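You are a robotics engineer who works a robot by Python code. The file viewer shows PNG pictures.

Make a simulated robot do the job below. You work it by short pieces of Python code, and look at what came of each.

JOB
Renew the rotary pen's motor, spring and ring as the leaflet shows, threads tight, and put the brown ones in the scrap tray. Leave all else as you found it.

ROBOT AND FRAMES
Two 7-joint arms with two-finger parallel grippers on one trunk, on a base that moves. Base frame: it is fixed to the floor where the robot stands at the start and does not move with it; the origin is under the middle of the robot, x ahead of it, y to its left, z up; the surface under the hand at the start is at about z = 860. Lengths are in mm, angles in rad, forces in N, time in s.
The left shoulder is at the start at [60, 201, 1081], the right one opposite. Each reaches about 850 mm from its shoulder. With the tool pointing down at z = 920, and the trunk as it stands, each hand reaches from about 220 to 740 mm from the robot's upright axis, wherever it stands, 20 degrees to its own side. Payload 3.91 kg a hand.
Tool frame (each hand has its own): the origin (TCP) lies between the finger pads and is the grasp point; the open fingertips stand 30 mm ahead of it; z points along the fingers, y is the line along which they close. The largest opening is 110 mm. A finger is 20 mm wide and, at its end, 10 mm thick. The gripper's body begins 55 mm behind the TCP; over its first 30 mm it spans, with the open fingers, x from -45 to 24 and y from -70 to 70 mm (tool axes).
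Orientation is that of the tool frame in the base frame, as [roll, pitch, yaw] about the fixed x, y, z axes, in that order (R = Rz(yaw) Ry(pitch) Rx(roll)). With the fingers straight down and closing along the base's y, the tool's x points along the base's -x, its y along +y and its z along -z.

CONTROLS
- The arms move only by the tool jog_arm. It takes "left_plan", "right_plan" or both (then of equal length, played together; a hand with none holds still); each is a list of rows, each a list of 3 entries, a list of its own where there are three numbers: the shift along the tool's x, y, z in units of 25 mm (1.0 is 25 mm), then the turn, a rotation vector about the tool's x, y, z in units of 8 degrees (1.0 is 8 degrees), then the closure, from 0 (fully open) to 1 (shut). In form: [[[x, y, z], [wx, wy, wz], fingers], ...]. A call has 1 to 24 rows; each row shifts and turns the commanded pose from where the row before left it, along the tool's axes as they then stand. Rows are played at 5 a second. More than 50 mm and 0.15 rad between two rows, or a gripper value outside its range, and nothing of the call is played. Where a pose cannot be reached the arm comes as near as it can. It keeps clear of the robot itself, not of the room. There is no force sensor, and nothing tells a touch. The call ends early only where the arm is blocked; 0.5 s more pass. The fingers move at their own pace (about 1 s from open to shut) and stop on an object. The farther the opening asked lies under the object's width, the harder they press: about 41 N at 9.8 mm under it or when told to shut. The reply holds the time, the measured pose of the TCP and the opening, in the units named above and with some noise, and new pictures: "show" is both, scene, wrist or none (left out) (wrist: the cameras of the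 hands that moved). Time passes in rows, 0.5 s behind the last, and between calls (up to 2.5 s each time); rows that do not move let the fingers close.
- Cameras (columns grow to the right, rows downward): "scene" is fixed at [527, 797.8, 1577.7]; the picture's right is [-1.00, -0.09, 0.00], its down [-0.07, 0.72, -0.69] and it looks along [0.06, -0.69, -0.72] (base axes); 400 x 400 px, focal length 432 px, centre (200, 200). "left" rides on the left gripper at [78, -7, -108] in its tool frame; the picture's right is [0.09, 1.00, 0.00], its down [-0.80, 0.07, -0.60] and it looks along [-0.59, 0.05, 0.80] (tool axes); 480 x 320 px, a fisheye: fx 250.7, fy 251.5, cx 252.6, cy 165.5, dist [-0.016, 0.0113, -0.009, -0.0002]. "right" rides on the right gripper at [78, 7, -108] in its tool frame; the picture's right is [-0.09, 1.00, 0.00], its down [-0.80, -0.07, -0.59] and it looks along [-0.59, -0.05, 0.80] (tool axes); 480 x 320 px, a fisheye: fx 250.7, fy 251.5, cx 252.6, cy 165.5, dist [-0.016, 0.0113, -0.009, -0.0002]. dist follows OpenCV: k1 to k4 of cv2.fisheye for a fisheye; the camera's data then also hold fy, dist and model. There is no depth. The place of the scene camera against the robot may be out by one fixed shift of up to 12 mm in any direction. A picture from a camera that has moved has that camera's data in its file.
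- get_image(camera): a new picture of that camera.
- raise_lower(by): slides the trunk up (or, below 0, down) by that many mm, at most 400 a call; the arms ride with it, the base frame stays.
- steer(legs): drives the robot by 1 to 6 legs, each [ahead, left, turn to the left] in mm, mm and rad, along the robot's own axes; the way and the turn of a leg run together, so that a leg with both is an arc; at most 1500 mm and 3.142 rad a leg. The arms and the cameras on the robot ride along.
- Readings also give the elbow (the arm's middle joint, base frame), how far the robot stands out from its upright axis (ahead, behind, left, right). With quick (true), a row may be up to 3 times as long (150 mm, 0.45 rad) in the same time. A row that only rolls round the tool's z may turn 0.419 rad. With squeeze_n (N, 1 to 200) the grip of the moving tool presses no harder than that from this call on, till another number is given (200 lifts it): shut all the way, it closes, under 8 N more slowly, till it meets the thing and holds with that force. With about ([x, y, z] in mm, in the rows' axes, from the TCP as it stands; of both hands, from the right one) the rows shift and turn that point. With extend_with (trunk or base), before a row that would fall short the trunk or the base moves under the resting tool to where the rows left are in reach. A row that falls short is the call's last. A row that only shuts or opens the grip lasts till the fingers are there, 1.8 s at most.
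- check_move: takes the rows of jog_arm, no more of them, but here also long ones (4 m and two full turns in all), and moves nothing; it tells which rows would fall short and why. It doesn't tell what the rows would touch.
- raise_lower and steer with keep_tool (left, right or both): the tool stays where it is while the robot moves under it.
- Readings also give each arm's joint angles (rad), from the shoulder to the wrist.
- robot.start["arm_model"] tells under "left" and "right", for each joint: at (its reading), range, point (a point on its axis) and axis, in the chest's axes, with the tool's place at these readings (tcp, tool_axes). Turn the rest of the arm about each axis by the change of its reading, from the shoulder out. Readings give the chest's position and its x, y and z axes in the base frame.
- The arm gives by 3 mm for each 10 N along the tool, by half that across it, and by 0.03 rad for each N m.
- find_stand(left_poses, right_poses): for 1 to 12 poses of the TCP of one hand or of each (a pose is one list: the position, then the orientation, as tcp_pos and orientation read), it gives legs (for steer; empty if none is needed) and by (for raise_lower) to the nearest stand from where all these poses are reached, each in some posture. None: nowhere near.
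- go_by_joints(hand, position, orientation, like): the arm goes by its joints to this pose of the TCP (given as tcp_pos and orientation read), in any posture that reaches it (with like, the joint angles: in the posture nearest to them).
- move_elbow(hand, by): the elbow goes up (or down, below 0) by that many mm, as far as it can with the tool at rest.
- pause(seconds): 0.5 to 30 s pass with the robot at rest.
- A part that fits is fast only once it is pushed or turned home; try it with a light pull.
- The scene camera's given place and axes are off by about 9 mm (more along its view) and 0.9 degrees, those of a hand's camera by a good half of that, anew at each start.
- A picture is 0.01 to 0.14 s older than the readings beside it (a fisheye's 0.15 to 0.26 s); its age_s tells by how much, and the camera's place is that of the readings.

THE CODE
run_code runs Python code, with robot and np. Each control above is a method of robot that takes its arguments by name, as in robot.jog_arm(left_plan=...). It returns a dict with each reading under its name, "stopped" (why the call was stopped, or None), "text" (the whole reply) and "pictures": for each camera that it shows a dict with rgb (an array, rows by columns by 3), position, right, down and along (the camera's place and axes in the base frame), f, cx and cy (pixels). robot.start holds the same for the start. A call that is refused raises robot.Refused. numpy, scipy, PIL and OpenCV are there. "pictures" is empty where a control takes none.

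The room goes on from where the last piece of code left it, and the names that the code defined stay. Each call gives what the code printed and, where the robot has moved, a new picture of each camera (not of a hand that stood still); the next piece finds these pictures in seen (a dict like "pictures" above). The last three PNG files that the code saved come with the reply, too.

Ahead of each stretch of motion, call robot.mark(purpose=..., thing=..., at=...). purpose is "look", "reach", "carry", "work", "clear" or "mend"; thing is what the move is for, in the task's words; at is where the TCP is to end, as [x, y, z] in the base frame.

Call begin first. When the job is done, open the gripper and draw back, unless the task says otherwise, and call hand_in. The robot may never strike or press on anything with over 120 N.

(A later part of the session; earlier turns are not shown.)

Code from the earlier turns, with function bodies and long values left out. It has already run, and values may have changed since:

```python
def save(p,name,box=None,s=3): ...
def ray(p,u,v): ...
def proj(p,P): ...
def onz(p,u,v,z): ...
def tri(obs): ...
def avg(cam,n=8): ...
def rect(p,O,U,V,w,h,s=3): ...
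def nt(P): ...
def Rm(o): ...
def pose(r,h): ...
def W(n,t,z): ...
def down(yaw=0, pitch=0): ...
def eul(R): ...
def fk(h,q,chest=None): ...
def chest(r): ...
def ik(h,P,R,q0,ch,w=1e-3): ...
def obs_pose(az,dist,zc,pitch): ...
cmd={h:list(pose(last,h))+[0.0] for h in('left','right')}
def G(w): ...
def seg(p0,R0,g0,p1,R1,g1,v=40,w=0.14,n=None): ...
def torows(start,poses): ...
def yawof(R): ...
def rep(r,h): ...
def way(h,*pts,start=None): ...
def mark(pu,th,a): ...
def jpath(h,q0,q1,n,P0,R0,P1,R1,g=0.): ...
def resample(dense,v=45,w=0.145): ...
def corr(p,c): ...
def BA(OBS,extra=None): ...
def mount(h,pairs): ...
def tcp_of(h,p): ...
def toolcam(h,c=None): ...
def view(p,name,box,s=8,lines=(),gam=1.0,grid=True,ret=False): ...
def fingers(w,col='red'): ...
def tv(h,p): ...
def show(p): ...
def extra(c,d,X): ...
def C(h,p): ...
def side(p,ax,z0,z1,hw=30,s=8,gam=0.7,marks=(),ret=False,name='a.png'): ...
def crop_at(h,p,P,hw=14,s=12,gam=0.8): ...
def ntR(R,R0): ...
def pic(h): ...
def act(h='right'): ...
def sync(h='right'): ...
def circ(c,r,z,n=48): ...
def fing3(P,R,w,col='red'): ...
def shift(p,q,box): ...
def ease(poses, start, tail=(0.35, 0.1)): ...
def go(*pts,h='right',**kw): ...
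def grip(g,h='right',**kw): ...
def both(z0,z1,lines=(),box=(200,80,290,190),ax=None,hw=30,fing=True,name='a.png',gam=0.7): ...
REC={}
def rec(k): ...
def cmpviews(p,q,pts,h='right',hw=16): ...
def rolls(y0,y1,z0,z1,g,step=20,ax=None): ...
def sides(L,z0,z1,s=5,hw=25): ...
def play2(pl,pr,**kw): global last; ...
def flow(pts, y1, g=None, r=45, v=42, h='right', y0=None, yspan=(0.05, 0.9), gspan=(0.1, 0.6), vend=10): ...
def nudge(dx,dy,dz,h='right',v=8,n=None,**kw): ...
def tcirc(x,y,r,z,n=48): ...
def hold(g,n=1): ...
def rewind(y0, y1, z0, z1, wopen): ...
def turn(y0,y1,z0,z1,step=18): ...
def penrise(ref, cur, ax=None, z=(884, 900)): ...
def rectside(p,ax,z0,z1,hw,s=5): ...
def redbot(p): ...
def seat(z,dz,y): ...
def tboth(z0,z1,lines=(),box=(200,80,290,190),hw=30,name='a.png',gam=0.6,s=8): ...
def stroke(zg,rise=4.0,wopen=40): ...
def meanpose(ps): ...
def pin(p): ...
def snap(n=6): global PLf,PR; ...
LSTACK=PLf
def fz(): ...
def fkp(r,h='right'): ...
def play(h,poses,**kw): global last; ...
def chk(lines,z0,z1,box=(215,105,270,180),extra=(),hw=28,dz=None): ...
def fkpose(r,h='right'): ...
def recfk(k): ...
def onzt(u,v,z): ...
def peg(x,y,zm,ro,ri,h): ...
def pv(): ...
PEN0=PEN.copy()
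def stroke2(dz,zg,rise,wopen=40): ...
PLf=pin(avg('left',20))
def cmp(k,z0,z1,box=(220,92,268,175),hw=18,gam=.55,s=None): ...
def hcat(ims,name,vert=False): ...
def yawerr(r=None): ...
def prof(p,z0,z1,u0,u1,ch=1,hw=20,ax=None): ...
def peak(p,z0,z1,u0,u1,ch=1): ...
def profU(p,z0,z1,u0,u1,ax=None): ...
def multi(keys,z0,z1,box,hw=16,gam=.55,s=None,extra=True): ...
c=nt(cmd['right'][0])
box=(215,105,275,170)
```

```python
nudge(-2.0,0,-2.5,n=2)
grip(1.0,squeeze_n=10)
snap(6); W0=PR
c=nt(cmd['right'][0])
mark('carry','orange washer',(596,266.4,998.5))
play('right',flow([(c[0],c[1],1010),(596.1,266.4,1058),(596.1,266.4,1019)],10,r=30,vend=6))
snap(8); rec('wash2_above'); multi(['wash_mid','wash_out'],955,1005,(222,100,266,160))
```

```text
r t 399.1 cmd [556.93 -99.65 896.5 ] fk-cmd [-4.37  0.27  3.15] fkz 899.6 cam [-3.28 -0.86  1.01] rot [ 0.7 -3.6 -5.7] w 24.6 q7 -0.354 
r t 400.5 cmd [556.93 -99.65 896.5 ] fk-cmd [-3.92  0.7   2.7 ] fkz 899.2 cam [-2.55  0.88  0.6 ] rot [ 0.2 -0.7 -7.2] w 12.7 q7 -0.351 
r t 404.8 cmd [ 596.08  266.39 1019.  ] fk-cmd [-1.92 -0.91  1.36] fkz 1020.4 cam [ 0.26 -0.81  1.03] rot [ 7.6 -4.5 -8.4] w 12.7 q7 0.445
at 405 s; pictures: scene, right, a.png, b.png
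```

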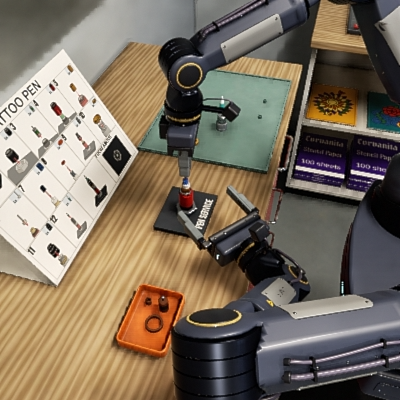

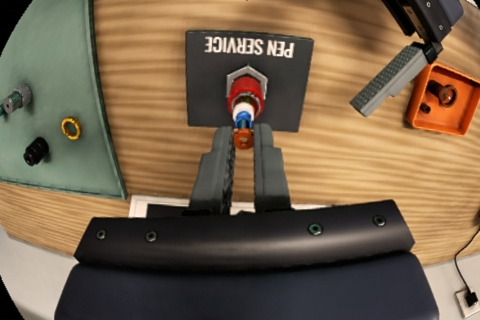

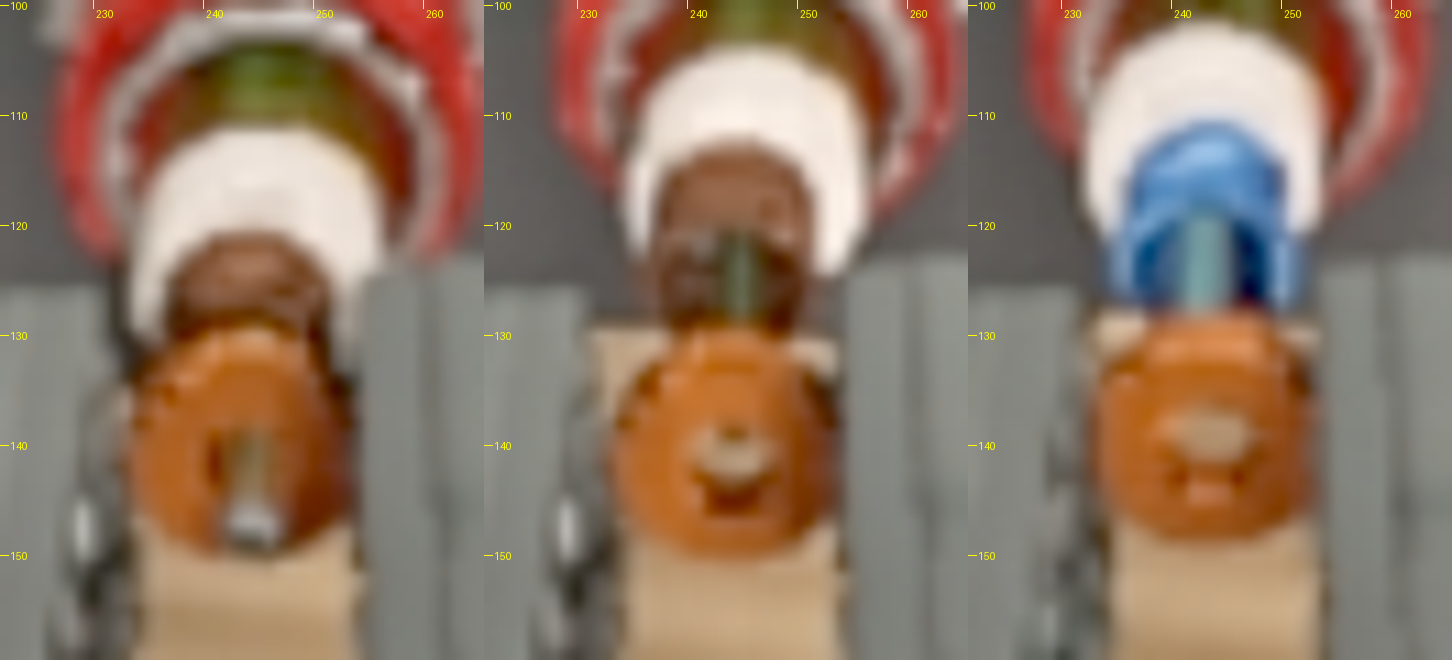

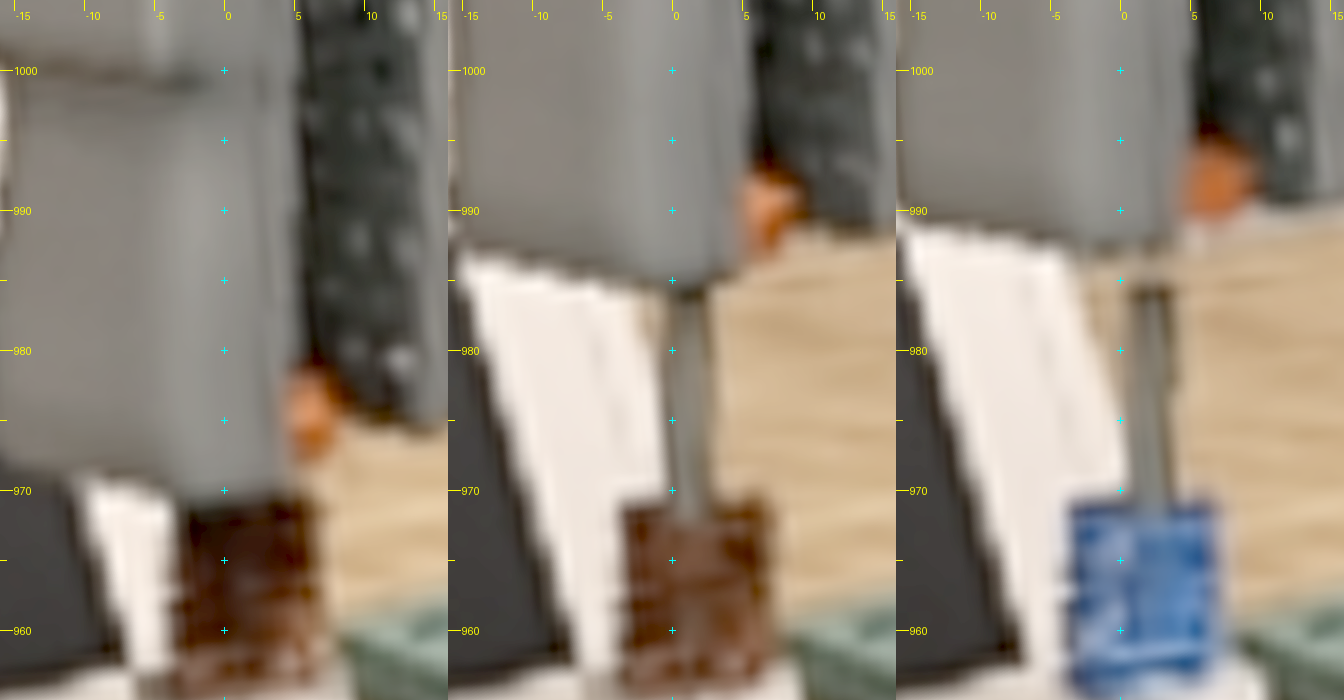

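```python
nudge(-1.0,-0.4,-1.5,n=1); nudge(0,0,-1.8,n=1)
snap(8); multi(['wash_mid','wash_out'],965,1005,(222,110,266,160))
```

```text
r t 405.7 cmd [ 597.12  266.16 1017.5 ] fk-cmd [-2.7  -1.17  1.1 ] fkz 1018.6 cam [-1.92  0.67 -0.24] rot [ 7.  -4.7 -8.1] w 12.7 q7 0.445 
r t 406.5 cmd [ 597.1   266.15 1015.7 ] fk-cmd [-1.94 -2.19  1.43] fkz 1017.1 cam [ 0.28 -1.3  -0.18] rot [ 6.8 -4.6 -8.8] w 12.7 q7 0.443
at 407 s; pictures: scene, right, a.png, b.png
```

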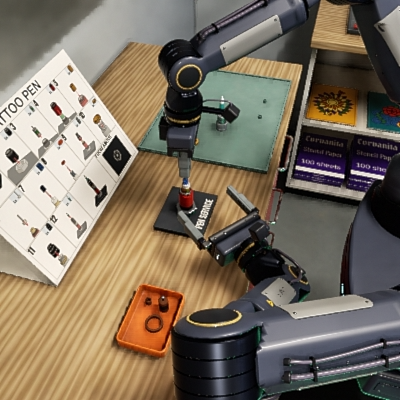

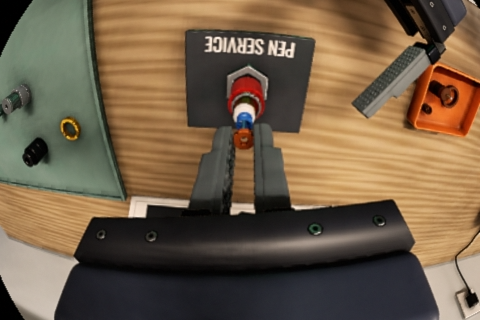

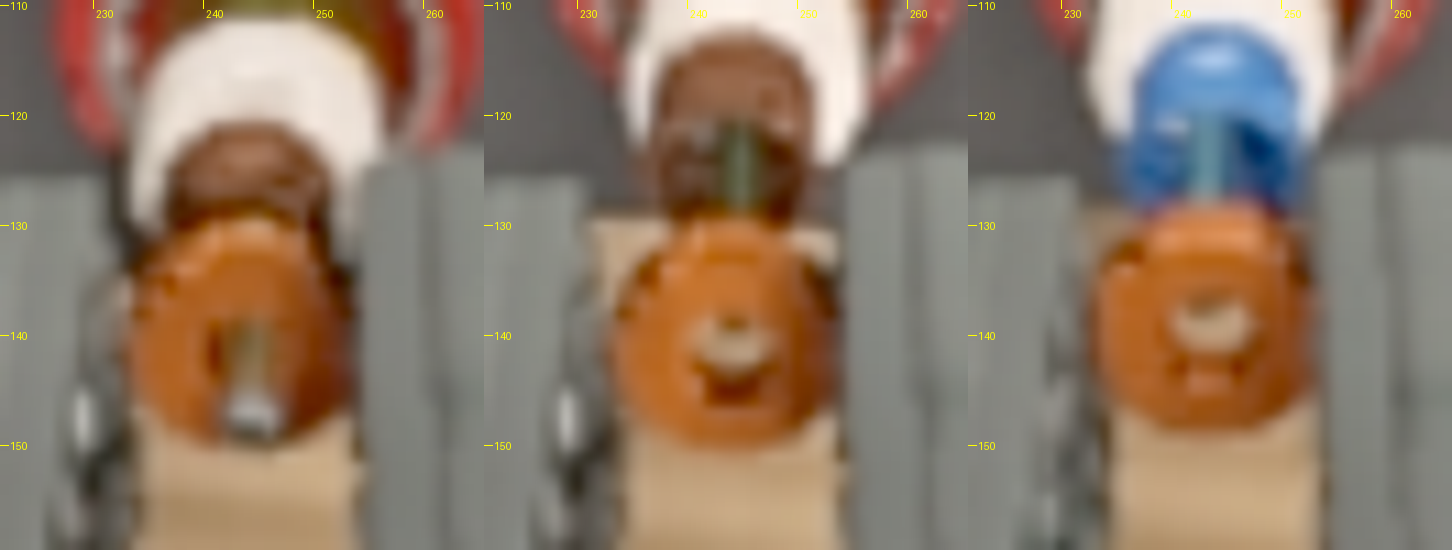

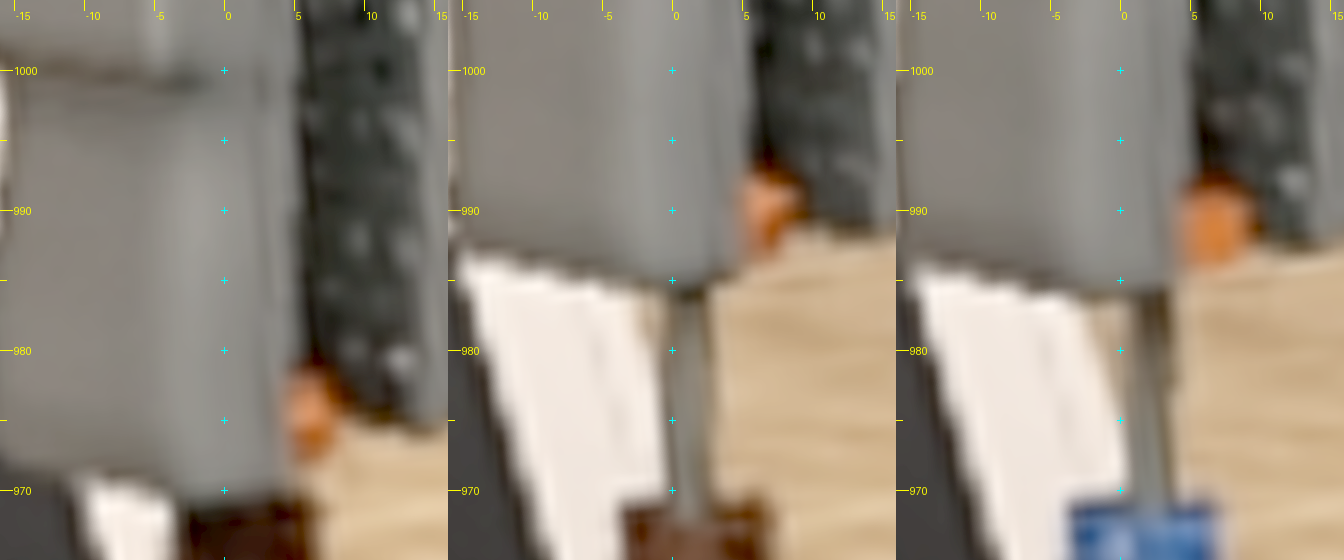

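```python
nudge(-0.4,-0.1,-7,v=2.2)
snap(8); multi(['wash_mid','wash_out'],960,1000,(222,110,266,160))
```

```text
r t 407.8 cmd [ 597.49  266.12 1008.7 ] fk-cmd [-2.06 -0.62  1.59] fkz 1010.3 cam [-0.39  0.26 -0.65] rot [ 8.6 -5.3 -8.3] w 12.7 q7 0.447
at 408 s; pictures: scene, right, a.png, b.png
```

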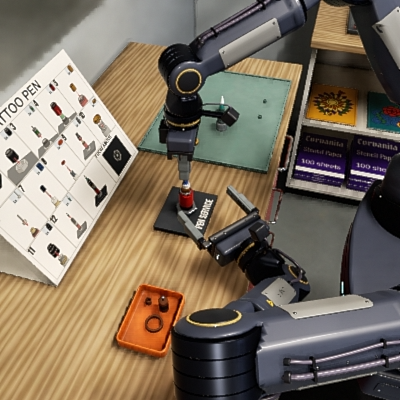

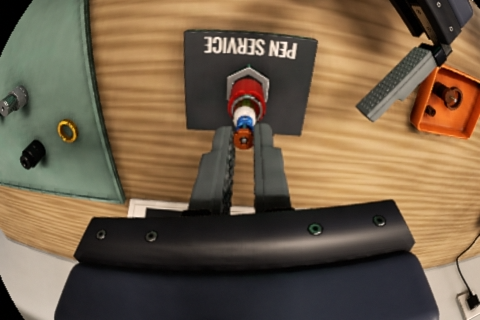

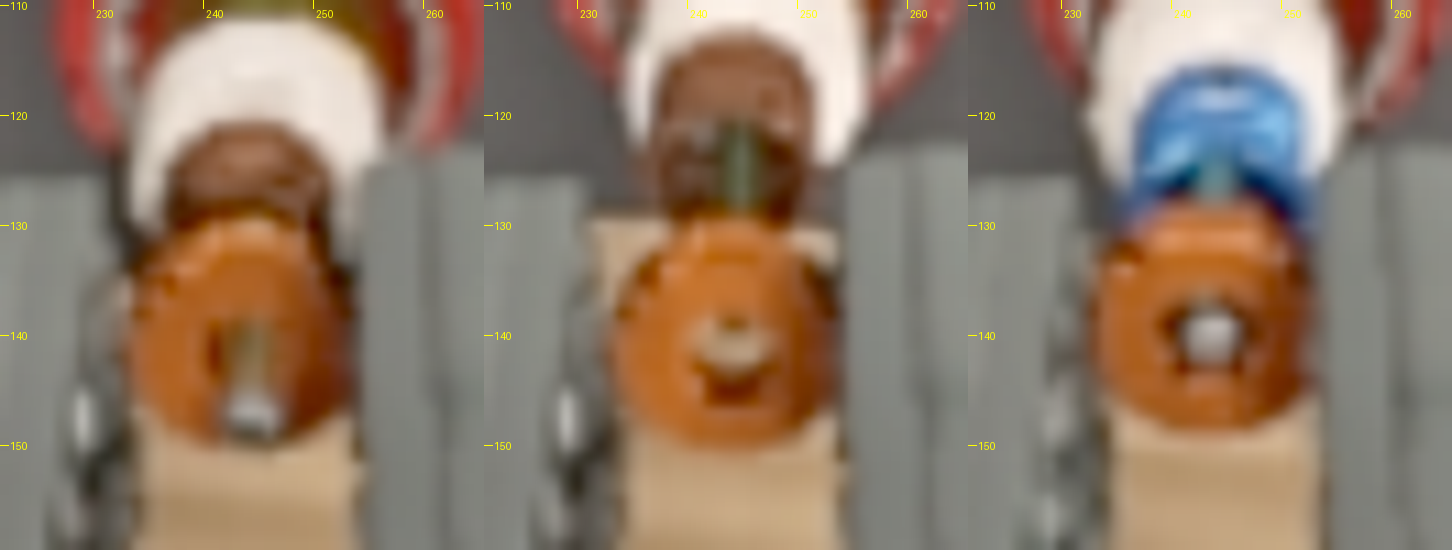

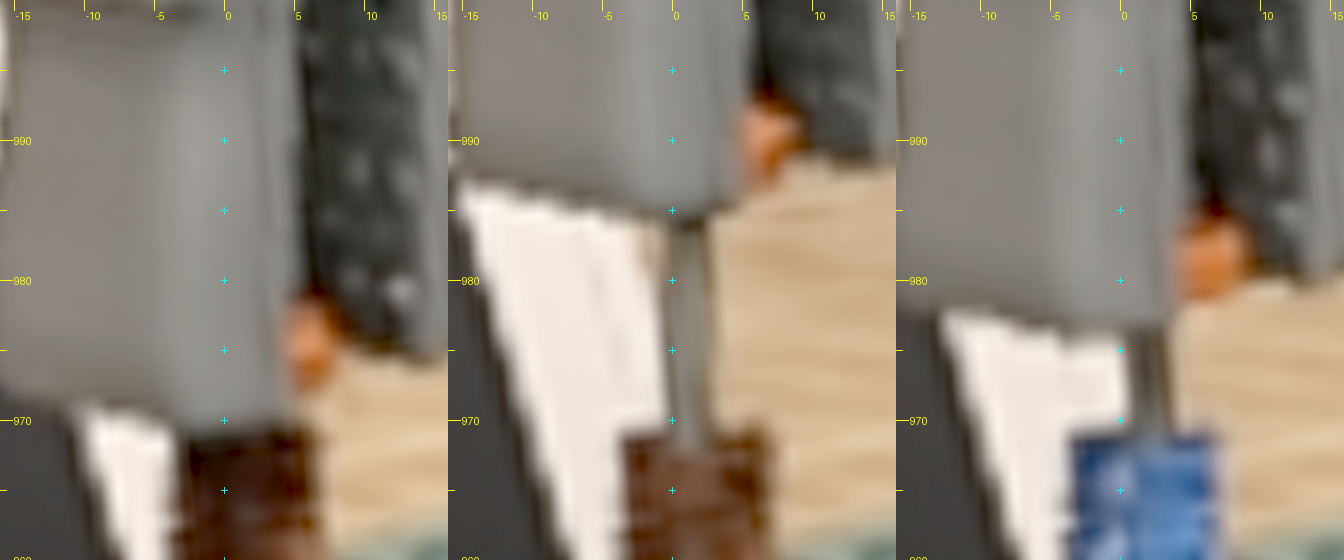

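```python
nudge(0,0.4,-10.0,v=4)
snap(6); S0=(PR,PLf)
mark('clear','orange washer',(597.4,266.5,1030))
grip(G(26))
snap(8); rec('wash2_rel')
hcat([side(C('left',x),PEN0,940,990,14,14,.7,ret=True) for x in (LSTACK,S0[1],PLf)]+[view(PR,'',(215,95,270,165),9,gam=.7,ret=True)],'a.png')
for k in ['head_grip','head_free','head_mid','head_out','head_park','head_rel']: print(k,nt(REC[k]['cmd'][0]),nt(recfk(k)[0]))
```

```text
r t 408.9 cmd [597.4 266.5 998.7] fk-cmd [-2.7  -1.28  1.27] fkz 1000.0 cam [-0.04 -0.15 -0.95] rot [ 6.6 -3.3 -7.5] w 12.7 q7 0.45 
r t 409.7 cmd [597.4 266.5 998.7] fk-cmd [-2.56 -0.59  0.56] fkz 999.3 cam [-0.15 -0.4  -0.52] rot [ 1.9 -2.3 -8.1] w 25.6 q7 0.454 
head_grip [596.55 267.56 964.  ] [594.97 267.11 967.69]
head_free [596.55 267.56 971.  ] [594.41 266.31 972.76]
head_mid [596.55 267.56 983.  ] [594.69 266.04 985.33]
head_out [ 596.55  267.56 1030.  ] [ 593.76  266.48 1032.33]
head_park [599.98 -55.   901.2 ] [596.73 -55.66 902.22]
head_rel [599.98 -55.   900.4 ] [596.63 -55.43 901.76]
at 410 s; pictures: scene, right, a.png
```

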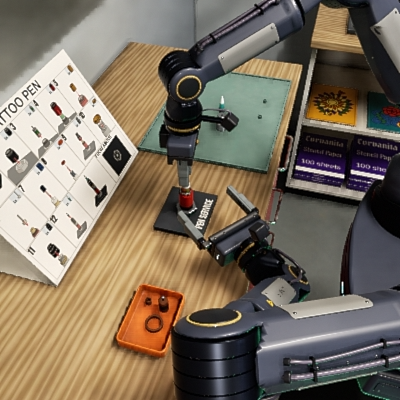

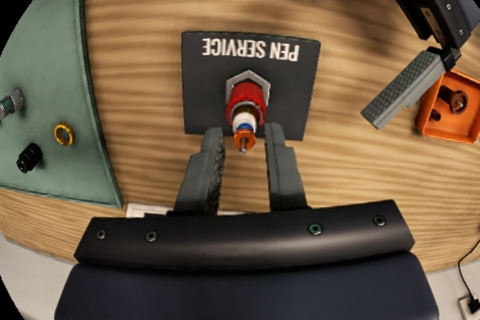

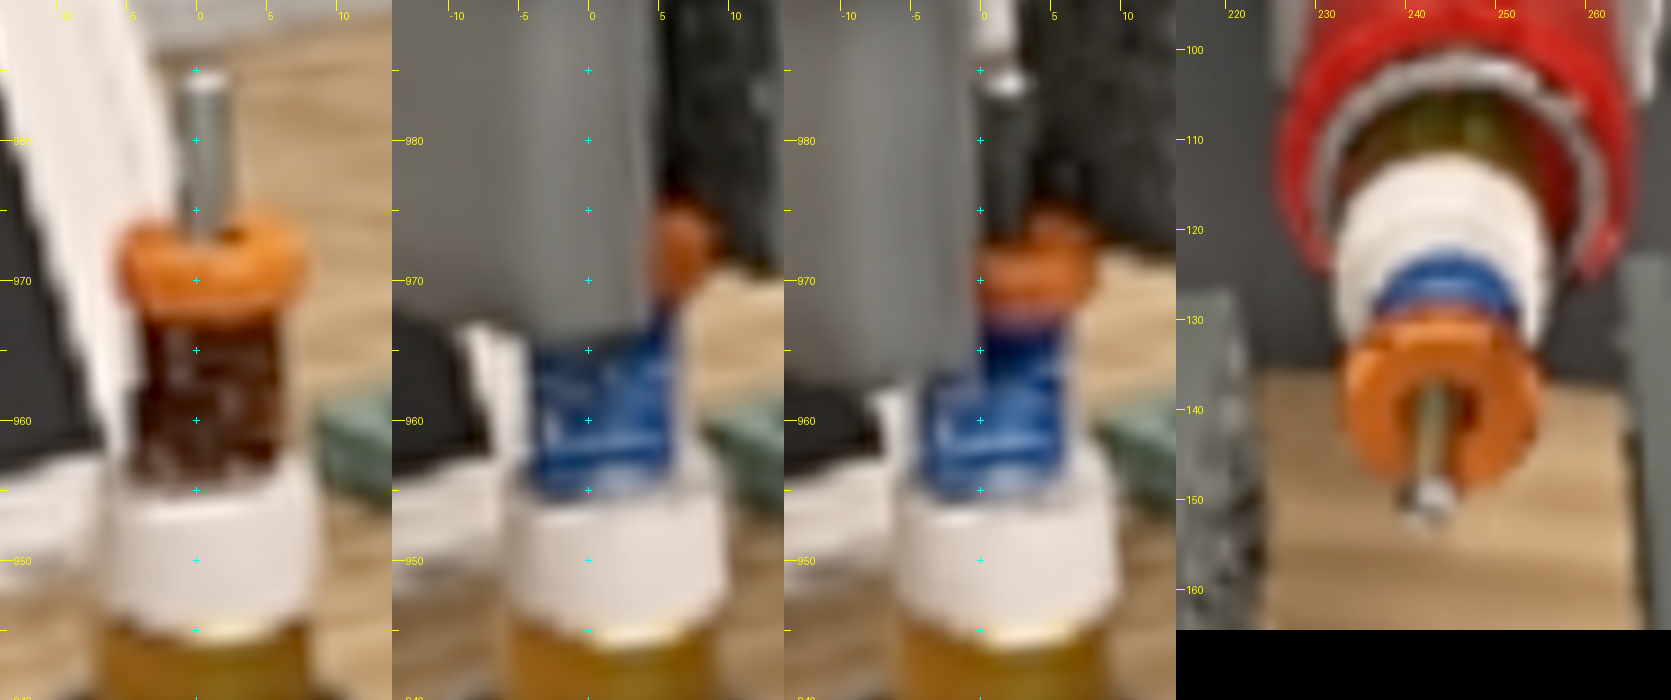

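```python
c=nt(cmd['right'][0])
mark('reach','silver head',(600,-55,901))
play('right',flow([(c[0],c[1],1056),(600,-55,1000),(600,-55,901)],110,g=G(46),r=28,yspan=(0.18,0.78),gspan=(0.3,0.6),vend=7))
snap(8)
box=(205,100,285,200)
hcat([view(REC[k]['R'],'',box,6,gam=.6,ret=True) for k in ('head_grip','head_park','head_rel')]+[view(PR,'',box,6,gam=.6,ret=True)],'a.png')
hcat([side(C('left',x),PEN0,925,990,16,13,.7,ret=True) for x in (LSTACK,PLf)],'b.png'); LSTACK2=PLf
```

```text
r t 414.6 cmd [599.98 -55.   901.  ] fk-cmd [-4.35 -1.66  1.09] fkz 902.1 cam [-2.07 -1.59 -0.23] rot [ 5.2 -2.  -5.6] w 45.6 q7 -1.834
at 415 s; pictures: scene, right, a.png, b.png
```

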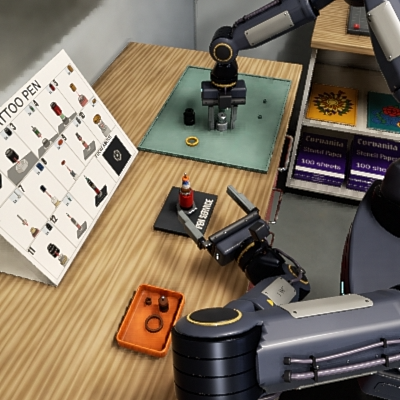

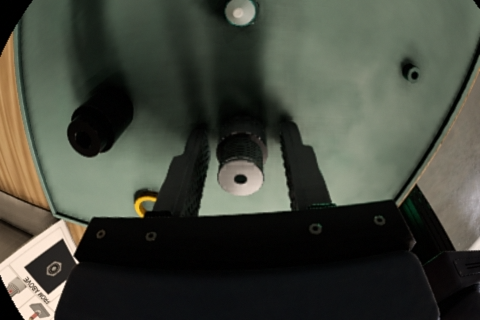

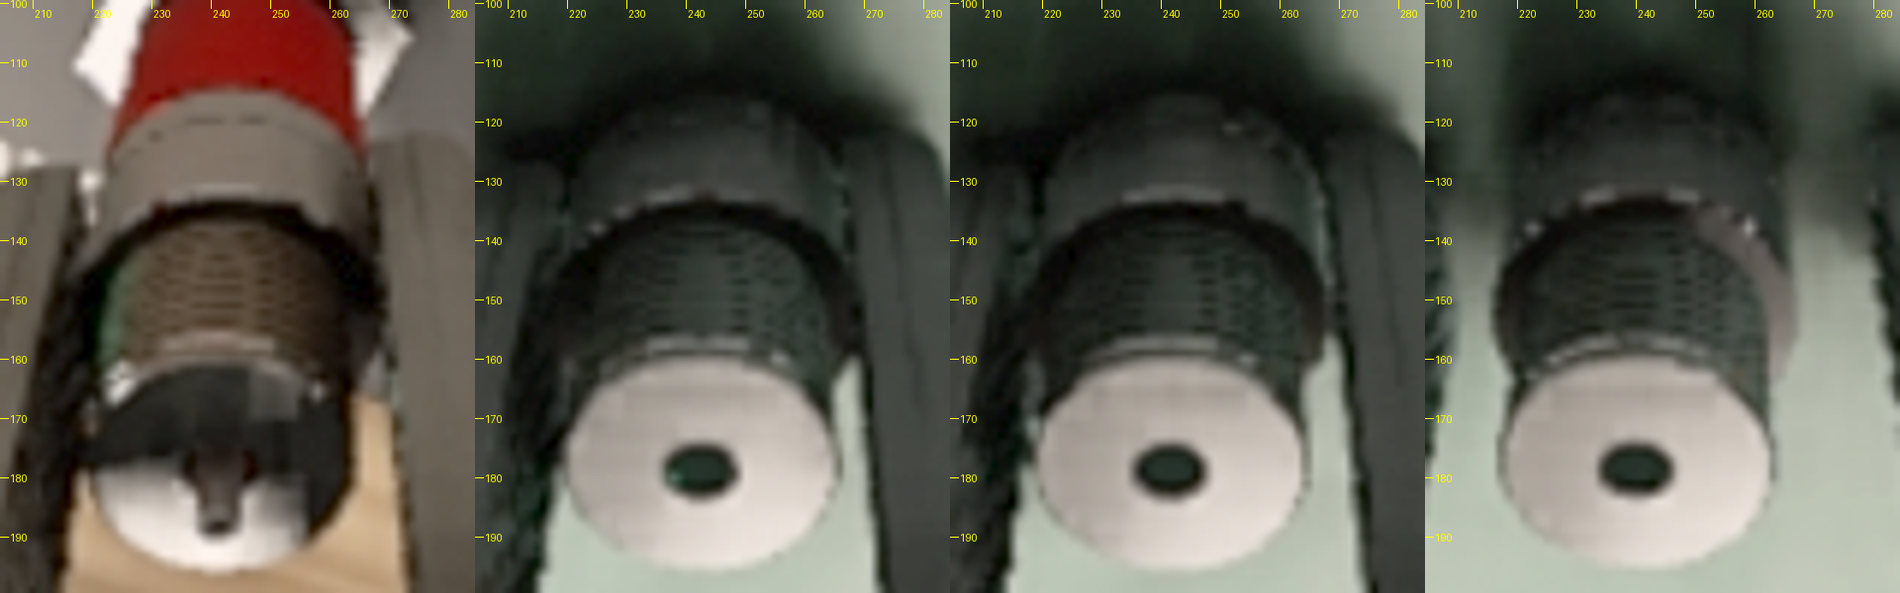

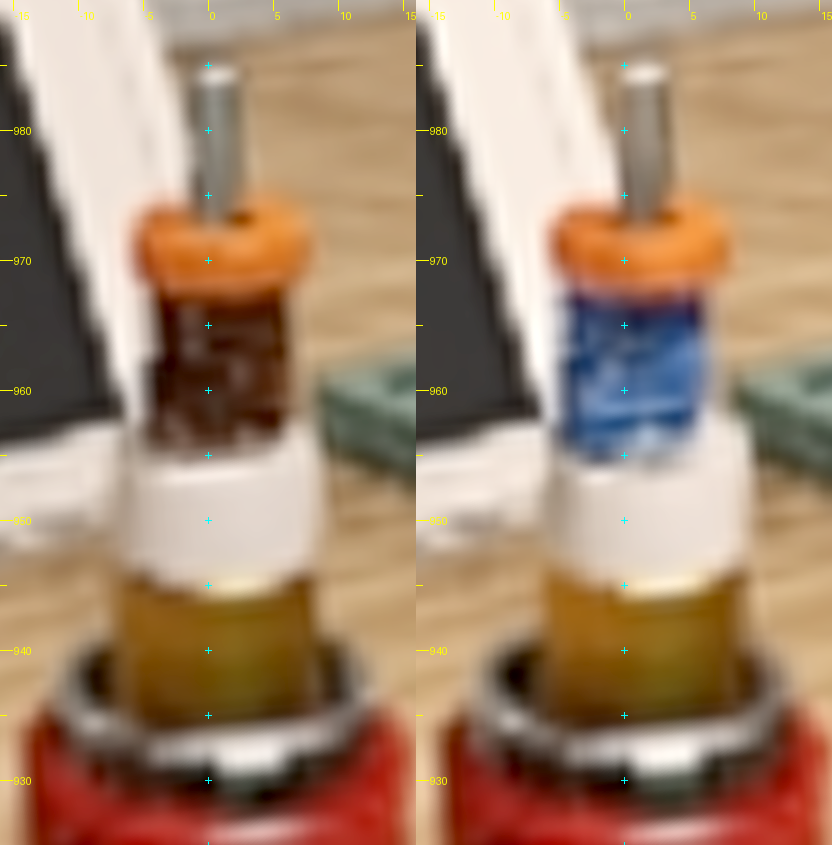

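```python
nudge(0,-0.9,0,n=1)
grip(1.0,squeeze_n=200)
c=nt(cmd['right'][0])
mark('carry','silver head',(596.5,267.3,969))
play('right',flow([(c[0],c[1],1010),(596.5,267.3,1062),(596.5,267.3,1022)],205,r=30,yspan=(0.2,0.85),vend=6))
snap(8); rec('head2_above'); multi(['head_mid','head_out'],950,1020,(212,95,276,200),hw=22)
```

```text
r t 415.1 cmd [600.81 -54.69 901.  ] fk-cmd [-4.82 -0.9   0.68] fkz 901.7 cam [-3.5  -0.83 -0.34] rot [ 5.9 -0.9 -4.6] w 45.6 q7 -1.833 
r t 416.1 cmd [600.81 -54.69 901.  ] fk-cmd [-3.88  0.16  1.6 ] fkz 902.6 cam [-2.7  -1.7  -0.33] rot [-1.7 -4.3 -4. ] w 28.8 q7 -1.824 
r t 420.4 cmd [ 596.48  267.29 1022.  ] fk-cmd [-2.55 -1.13  0.2 ] fkz 1022.2 cam [-0.68 -0.48 -0.28] rot [ 7.9  1.6 -7.3] w 28.8 q7 -2.726
at 420 s; pictures: scene, right, a.png, b.png
```

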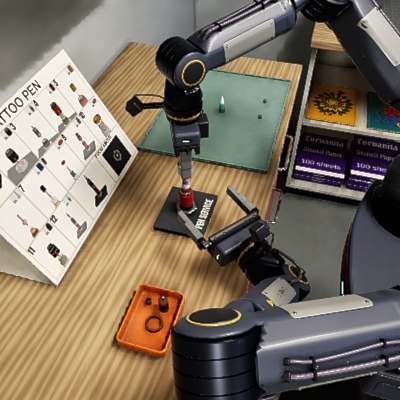

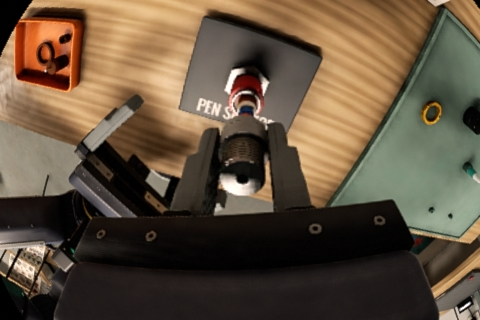

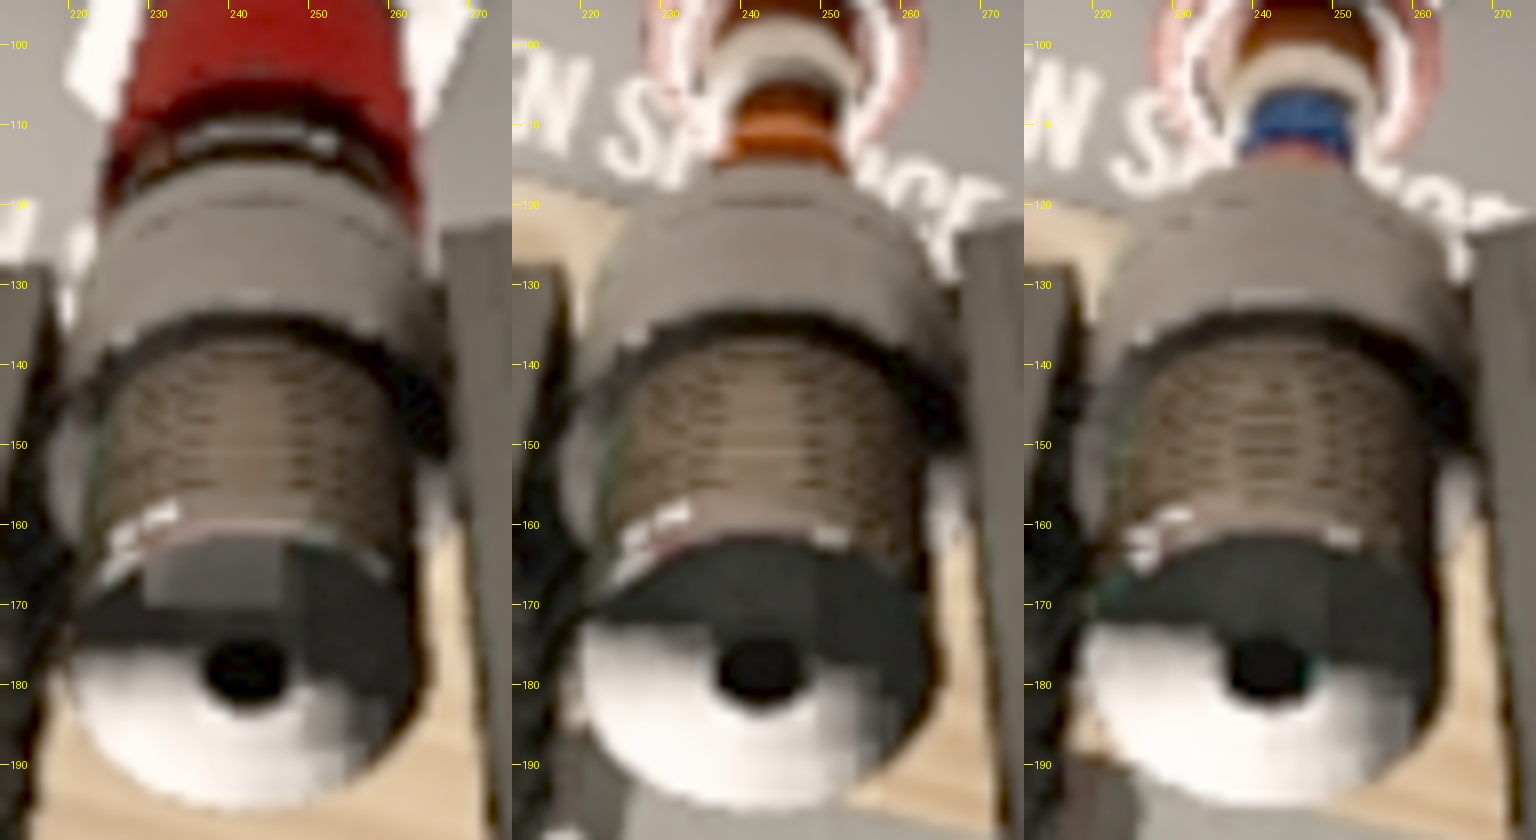

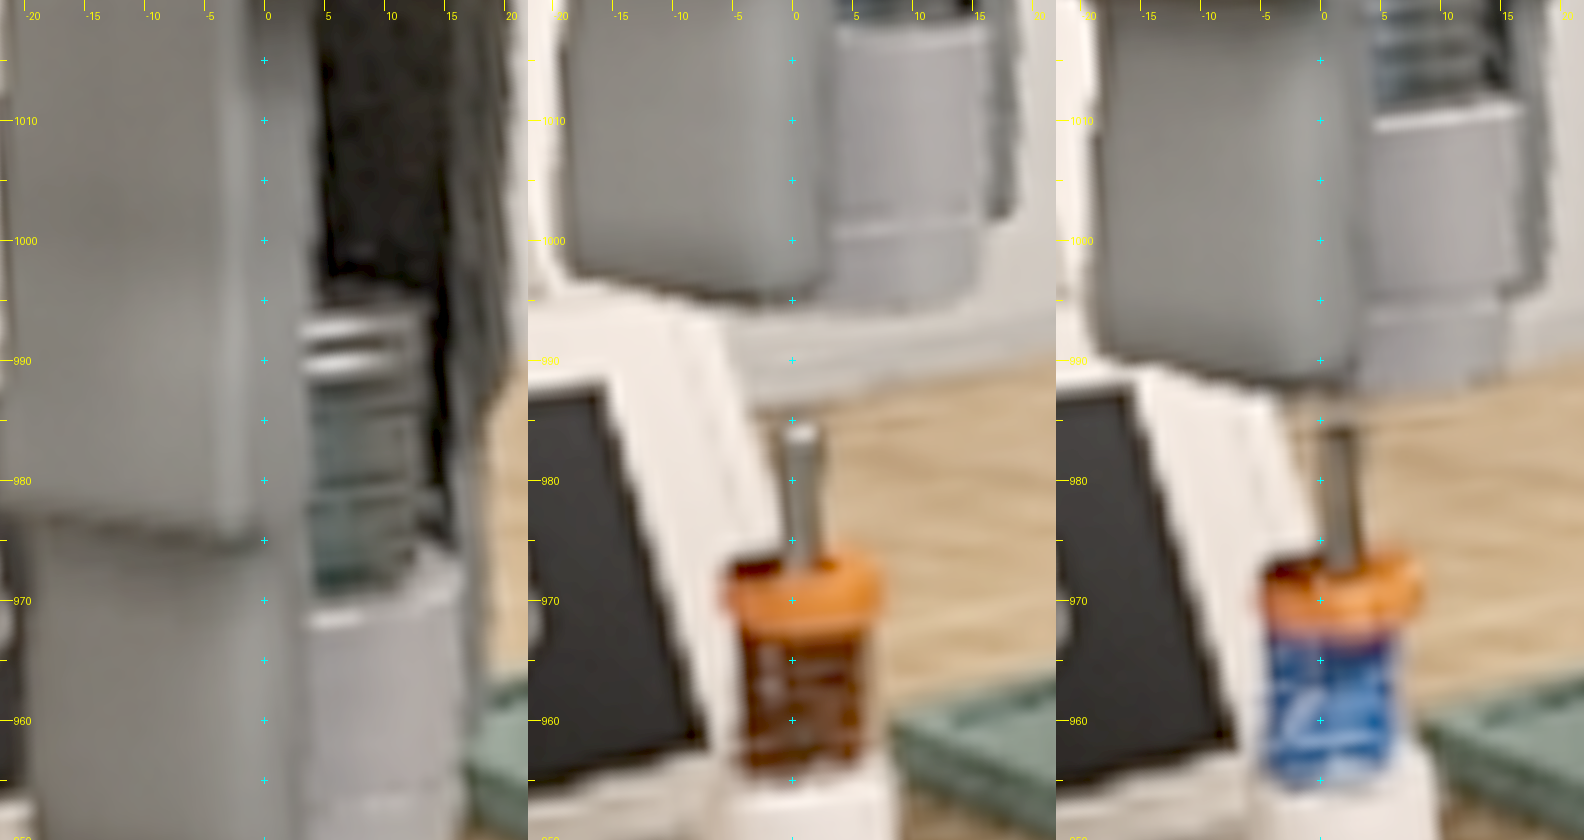

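```python
c=cmd['right']; p=nt(c[0]+0.4*c[1][:,1])
go(dict(p=(p[0],p[1],1008),v=6),dict(p=(p[0],p[1],988),v=8),dict(p=(p[0],p[1],981),v=4))
snap(8); multi(['head_free','head_mid'],925,1000,(212,95,276,200),hw=22)
```

```text
r t 422.6 cmd [596.63 266.92 981.  ] fk-cmd [-2.42 -0.67 -0.27] fkz 980.7 cam [-0.77 -0.63 -1.44] rot [ 7.5  0.2 -7.3] w 28.8 q7 -2.7
at 423 s; pictures: scene, right, a.png, b.png
```

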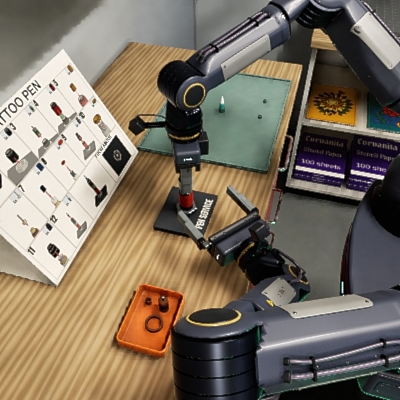

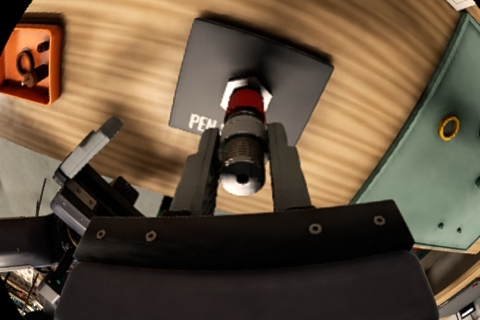

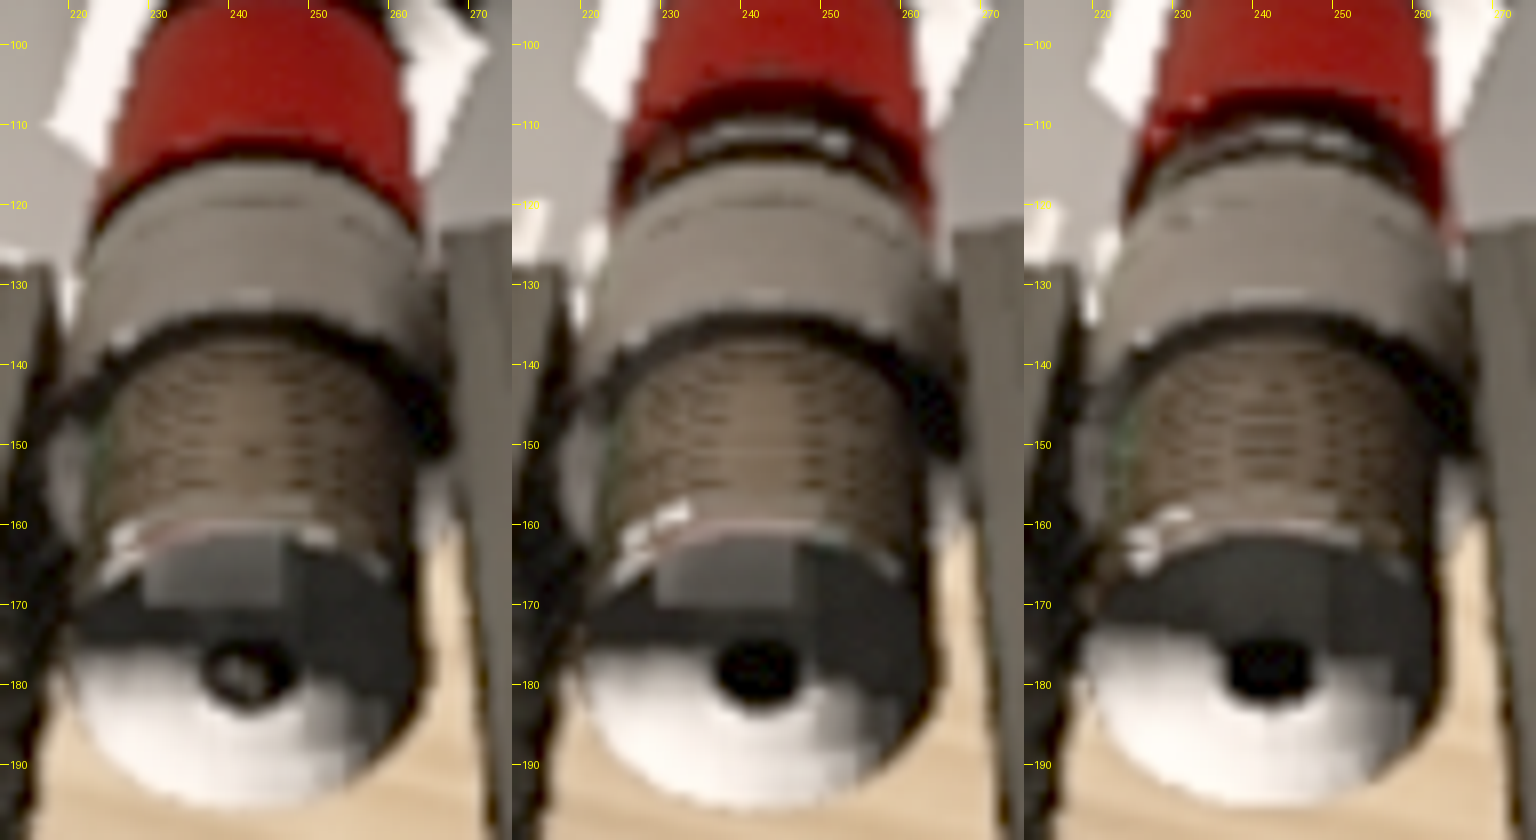

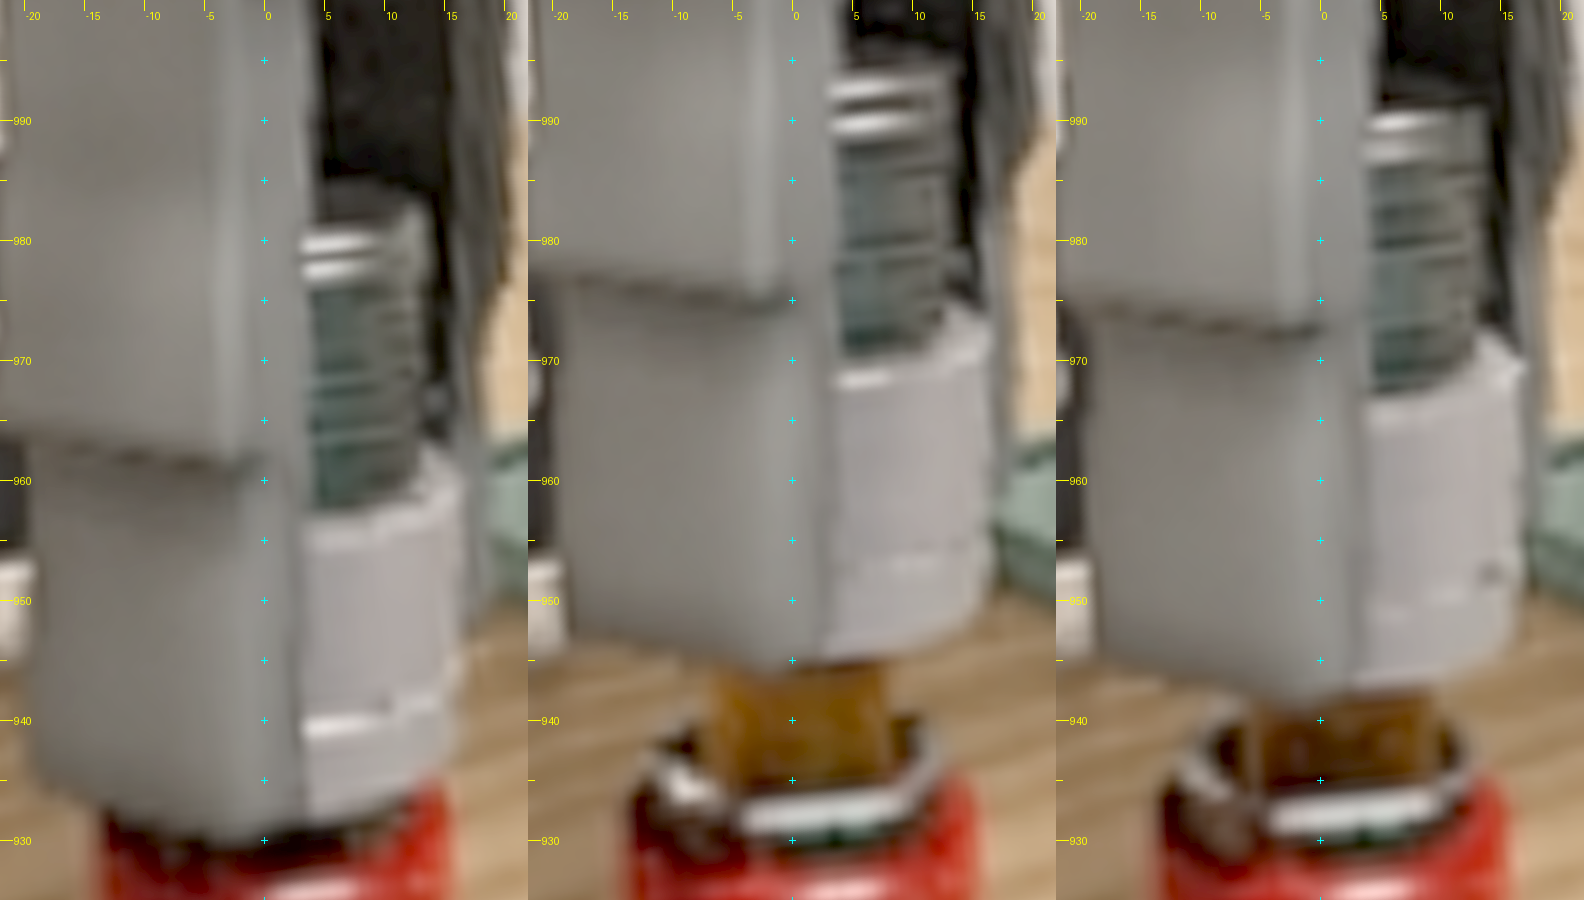

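```python
nudge(0,0,-9,v=2.5)
snap(8); multi(['head_grip','head_free'],920,990,(212,95,276,200),hw=22)
```

```text
r t 424.3 cmd [596.61 266.91 972.  ] fk-cmd [-3.15 -0.97  0.58] fkz 972.6 cam [-1.45  0.08 -0.13] rot [ 6.7  0.6 -5.5] w 28.8 q7 -2.69
at 424 s; pictures: scene, right, a.png, b.png
```

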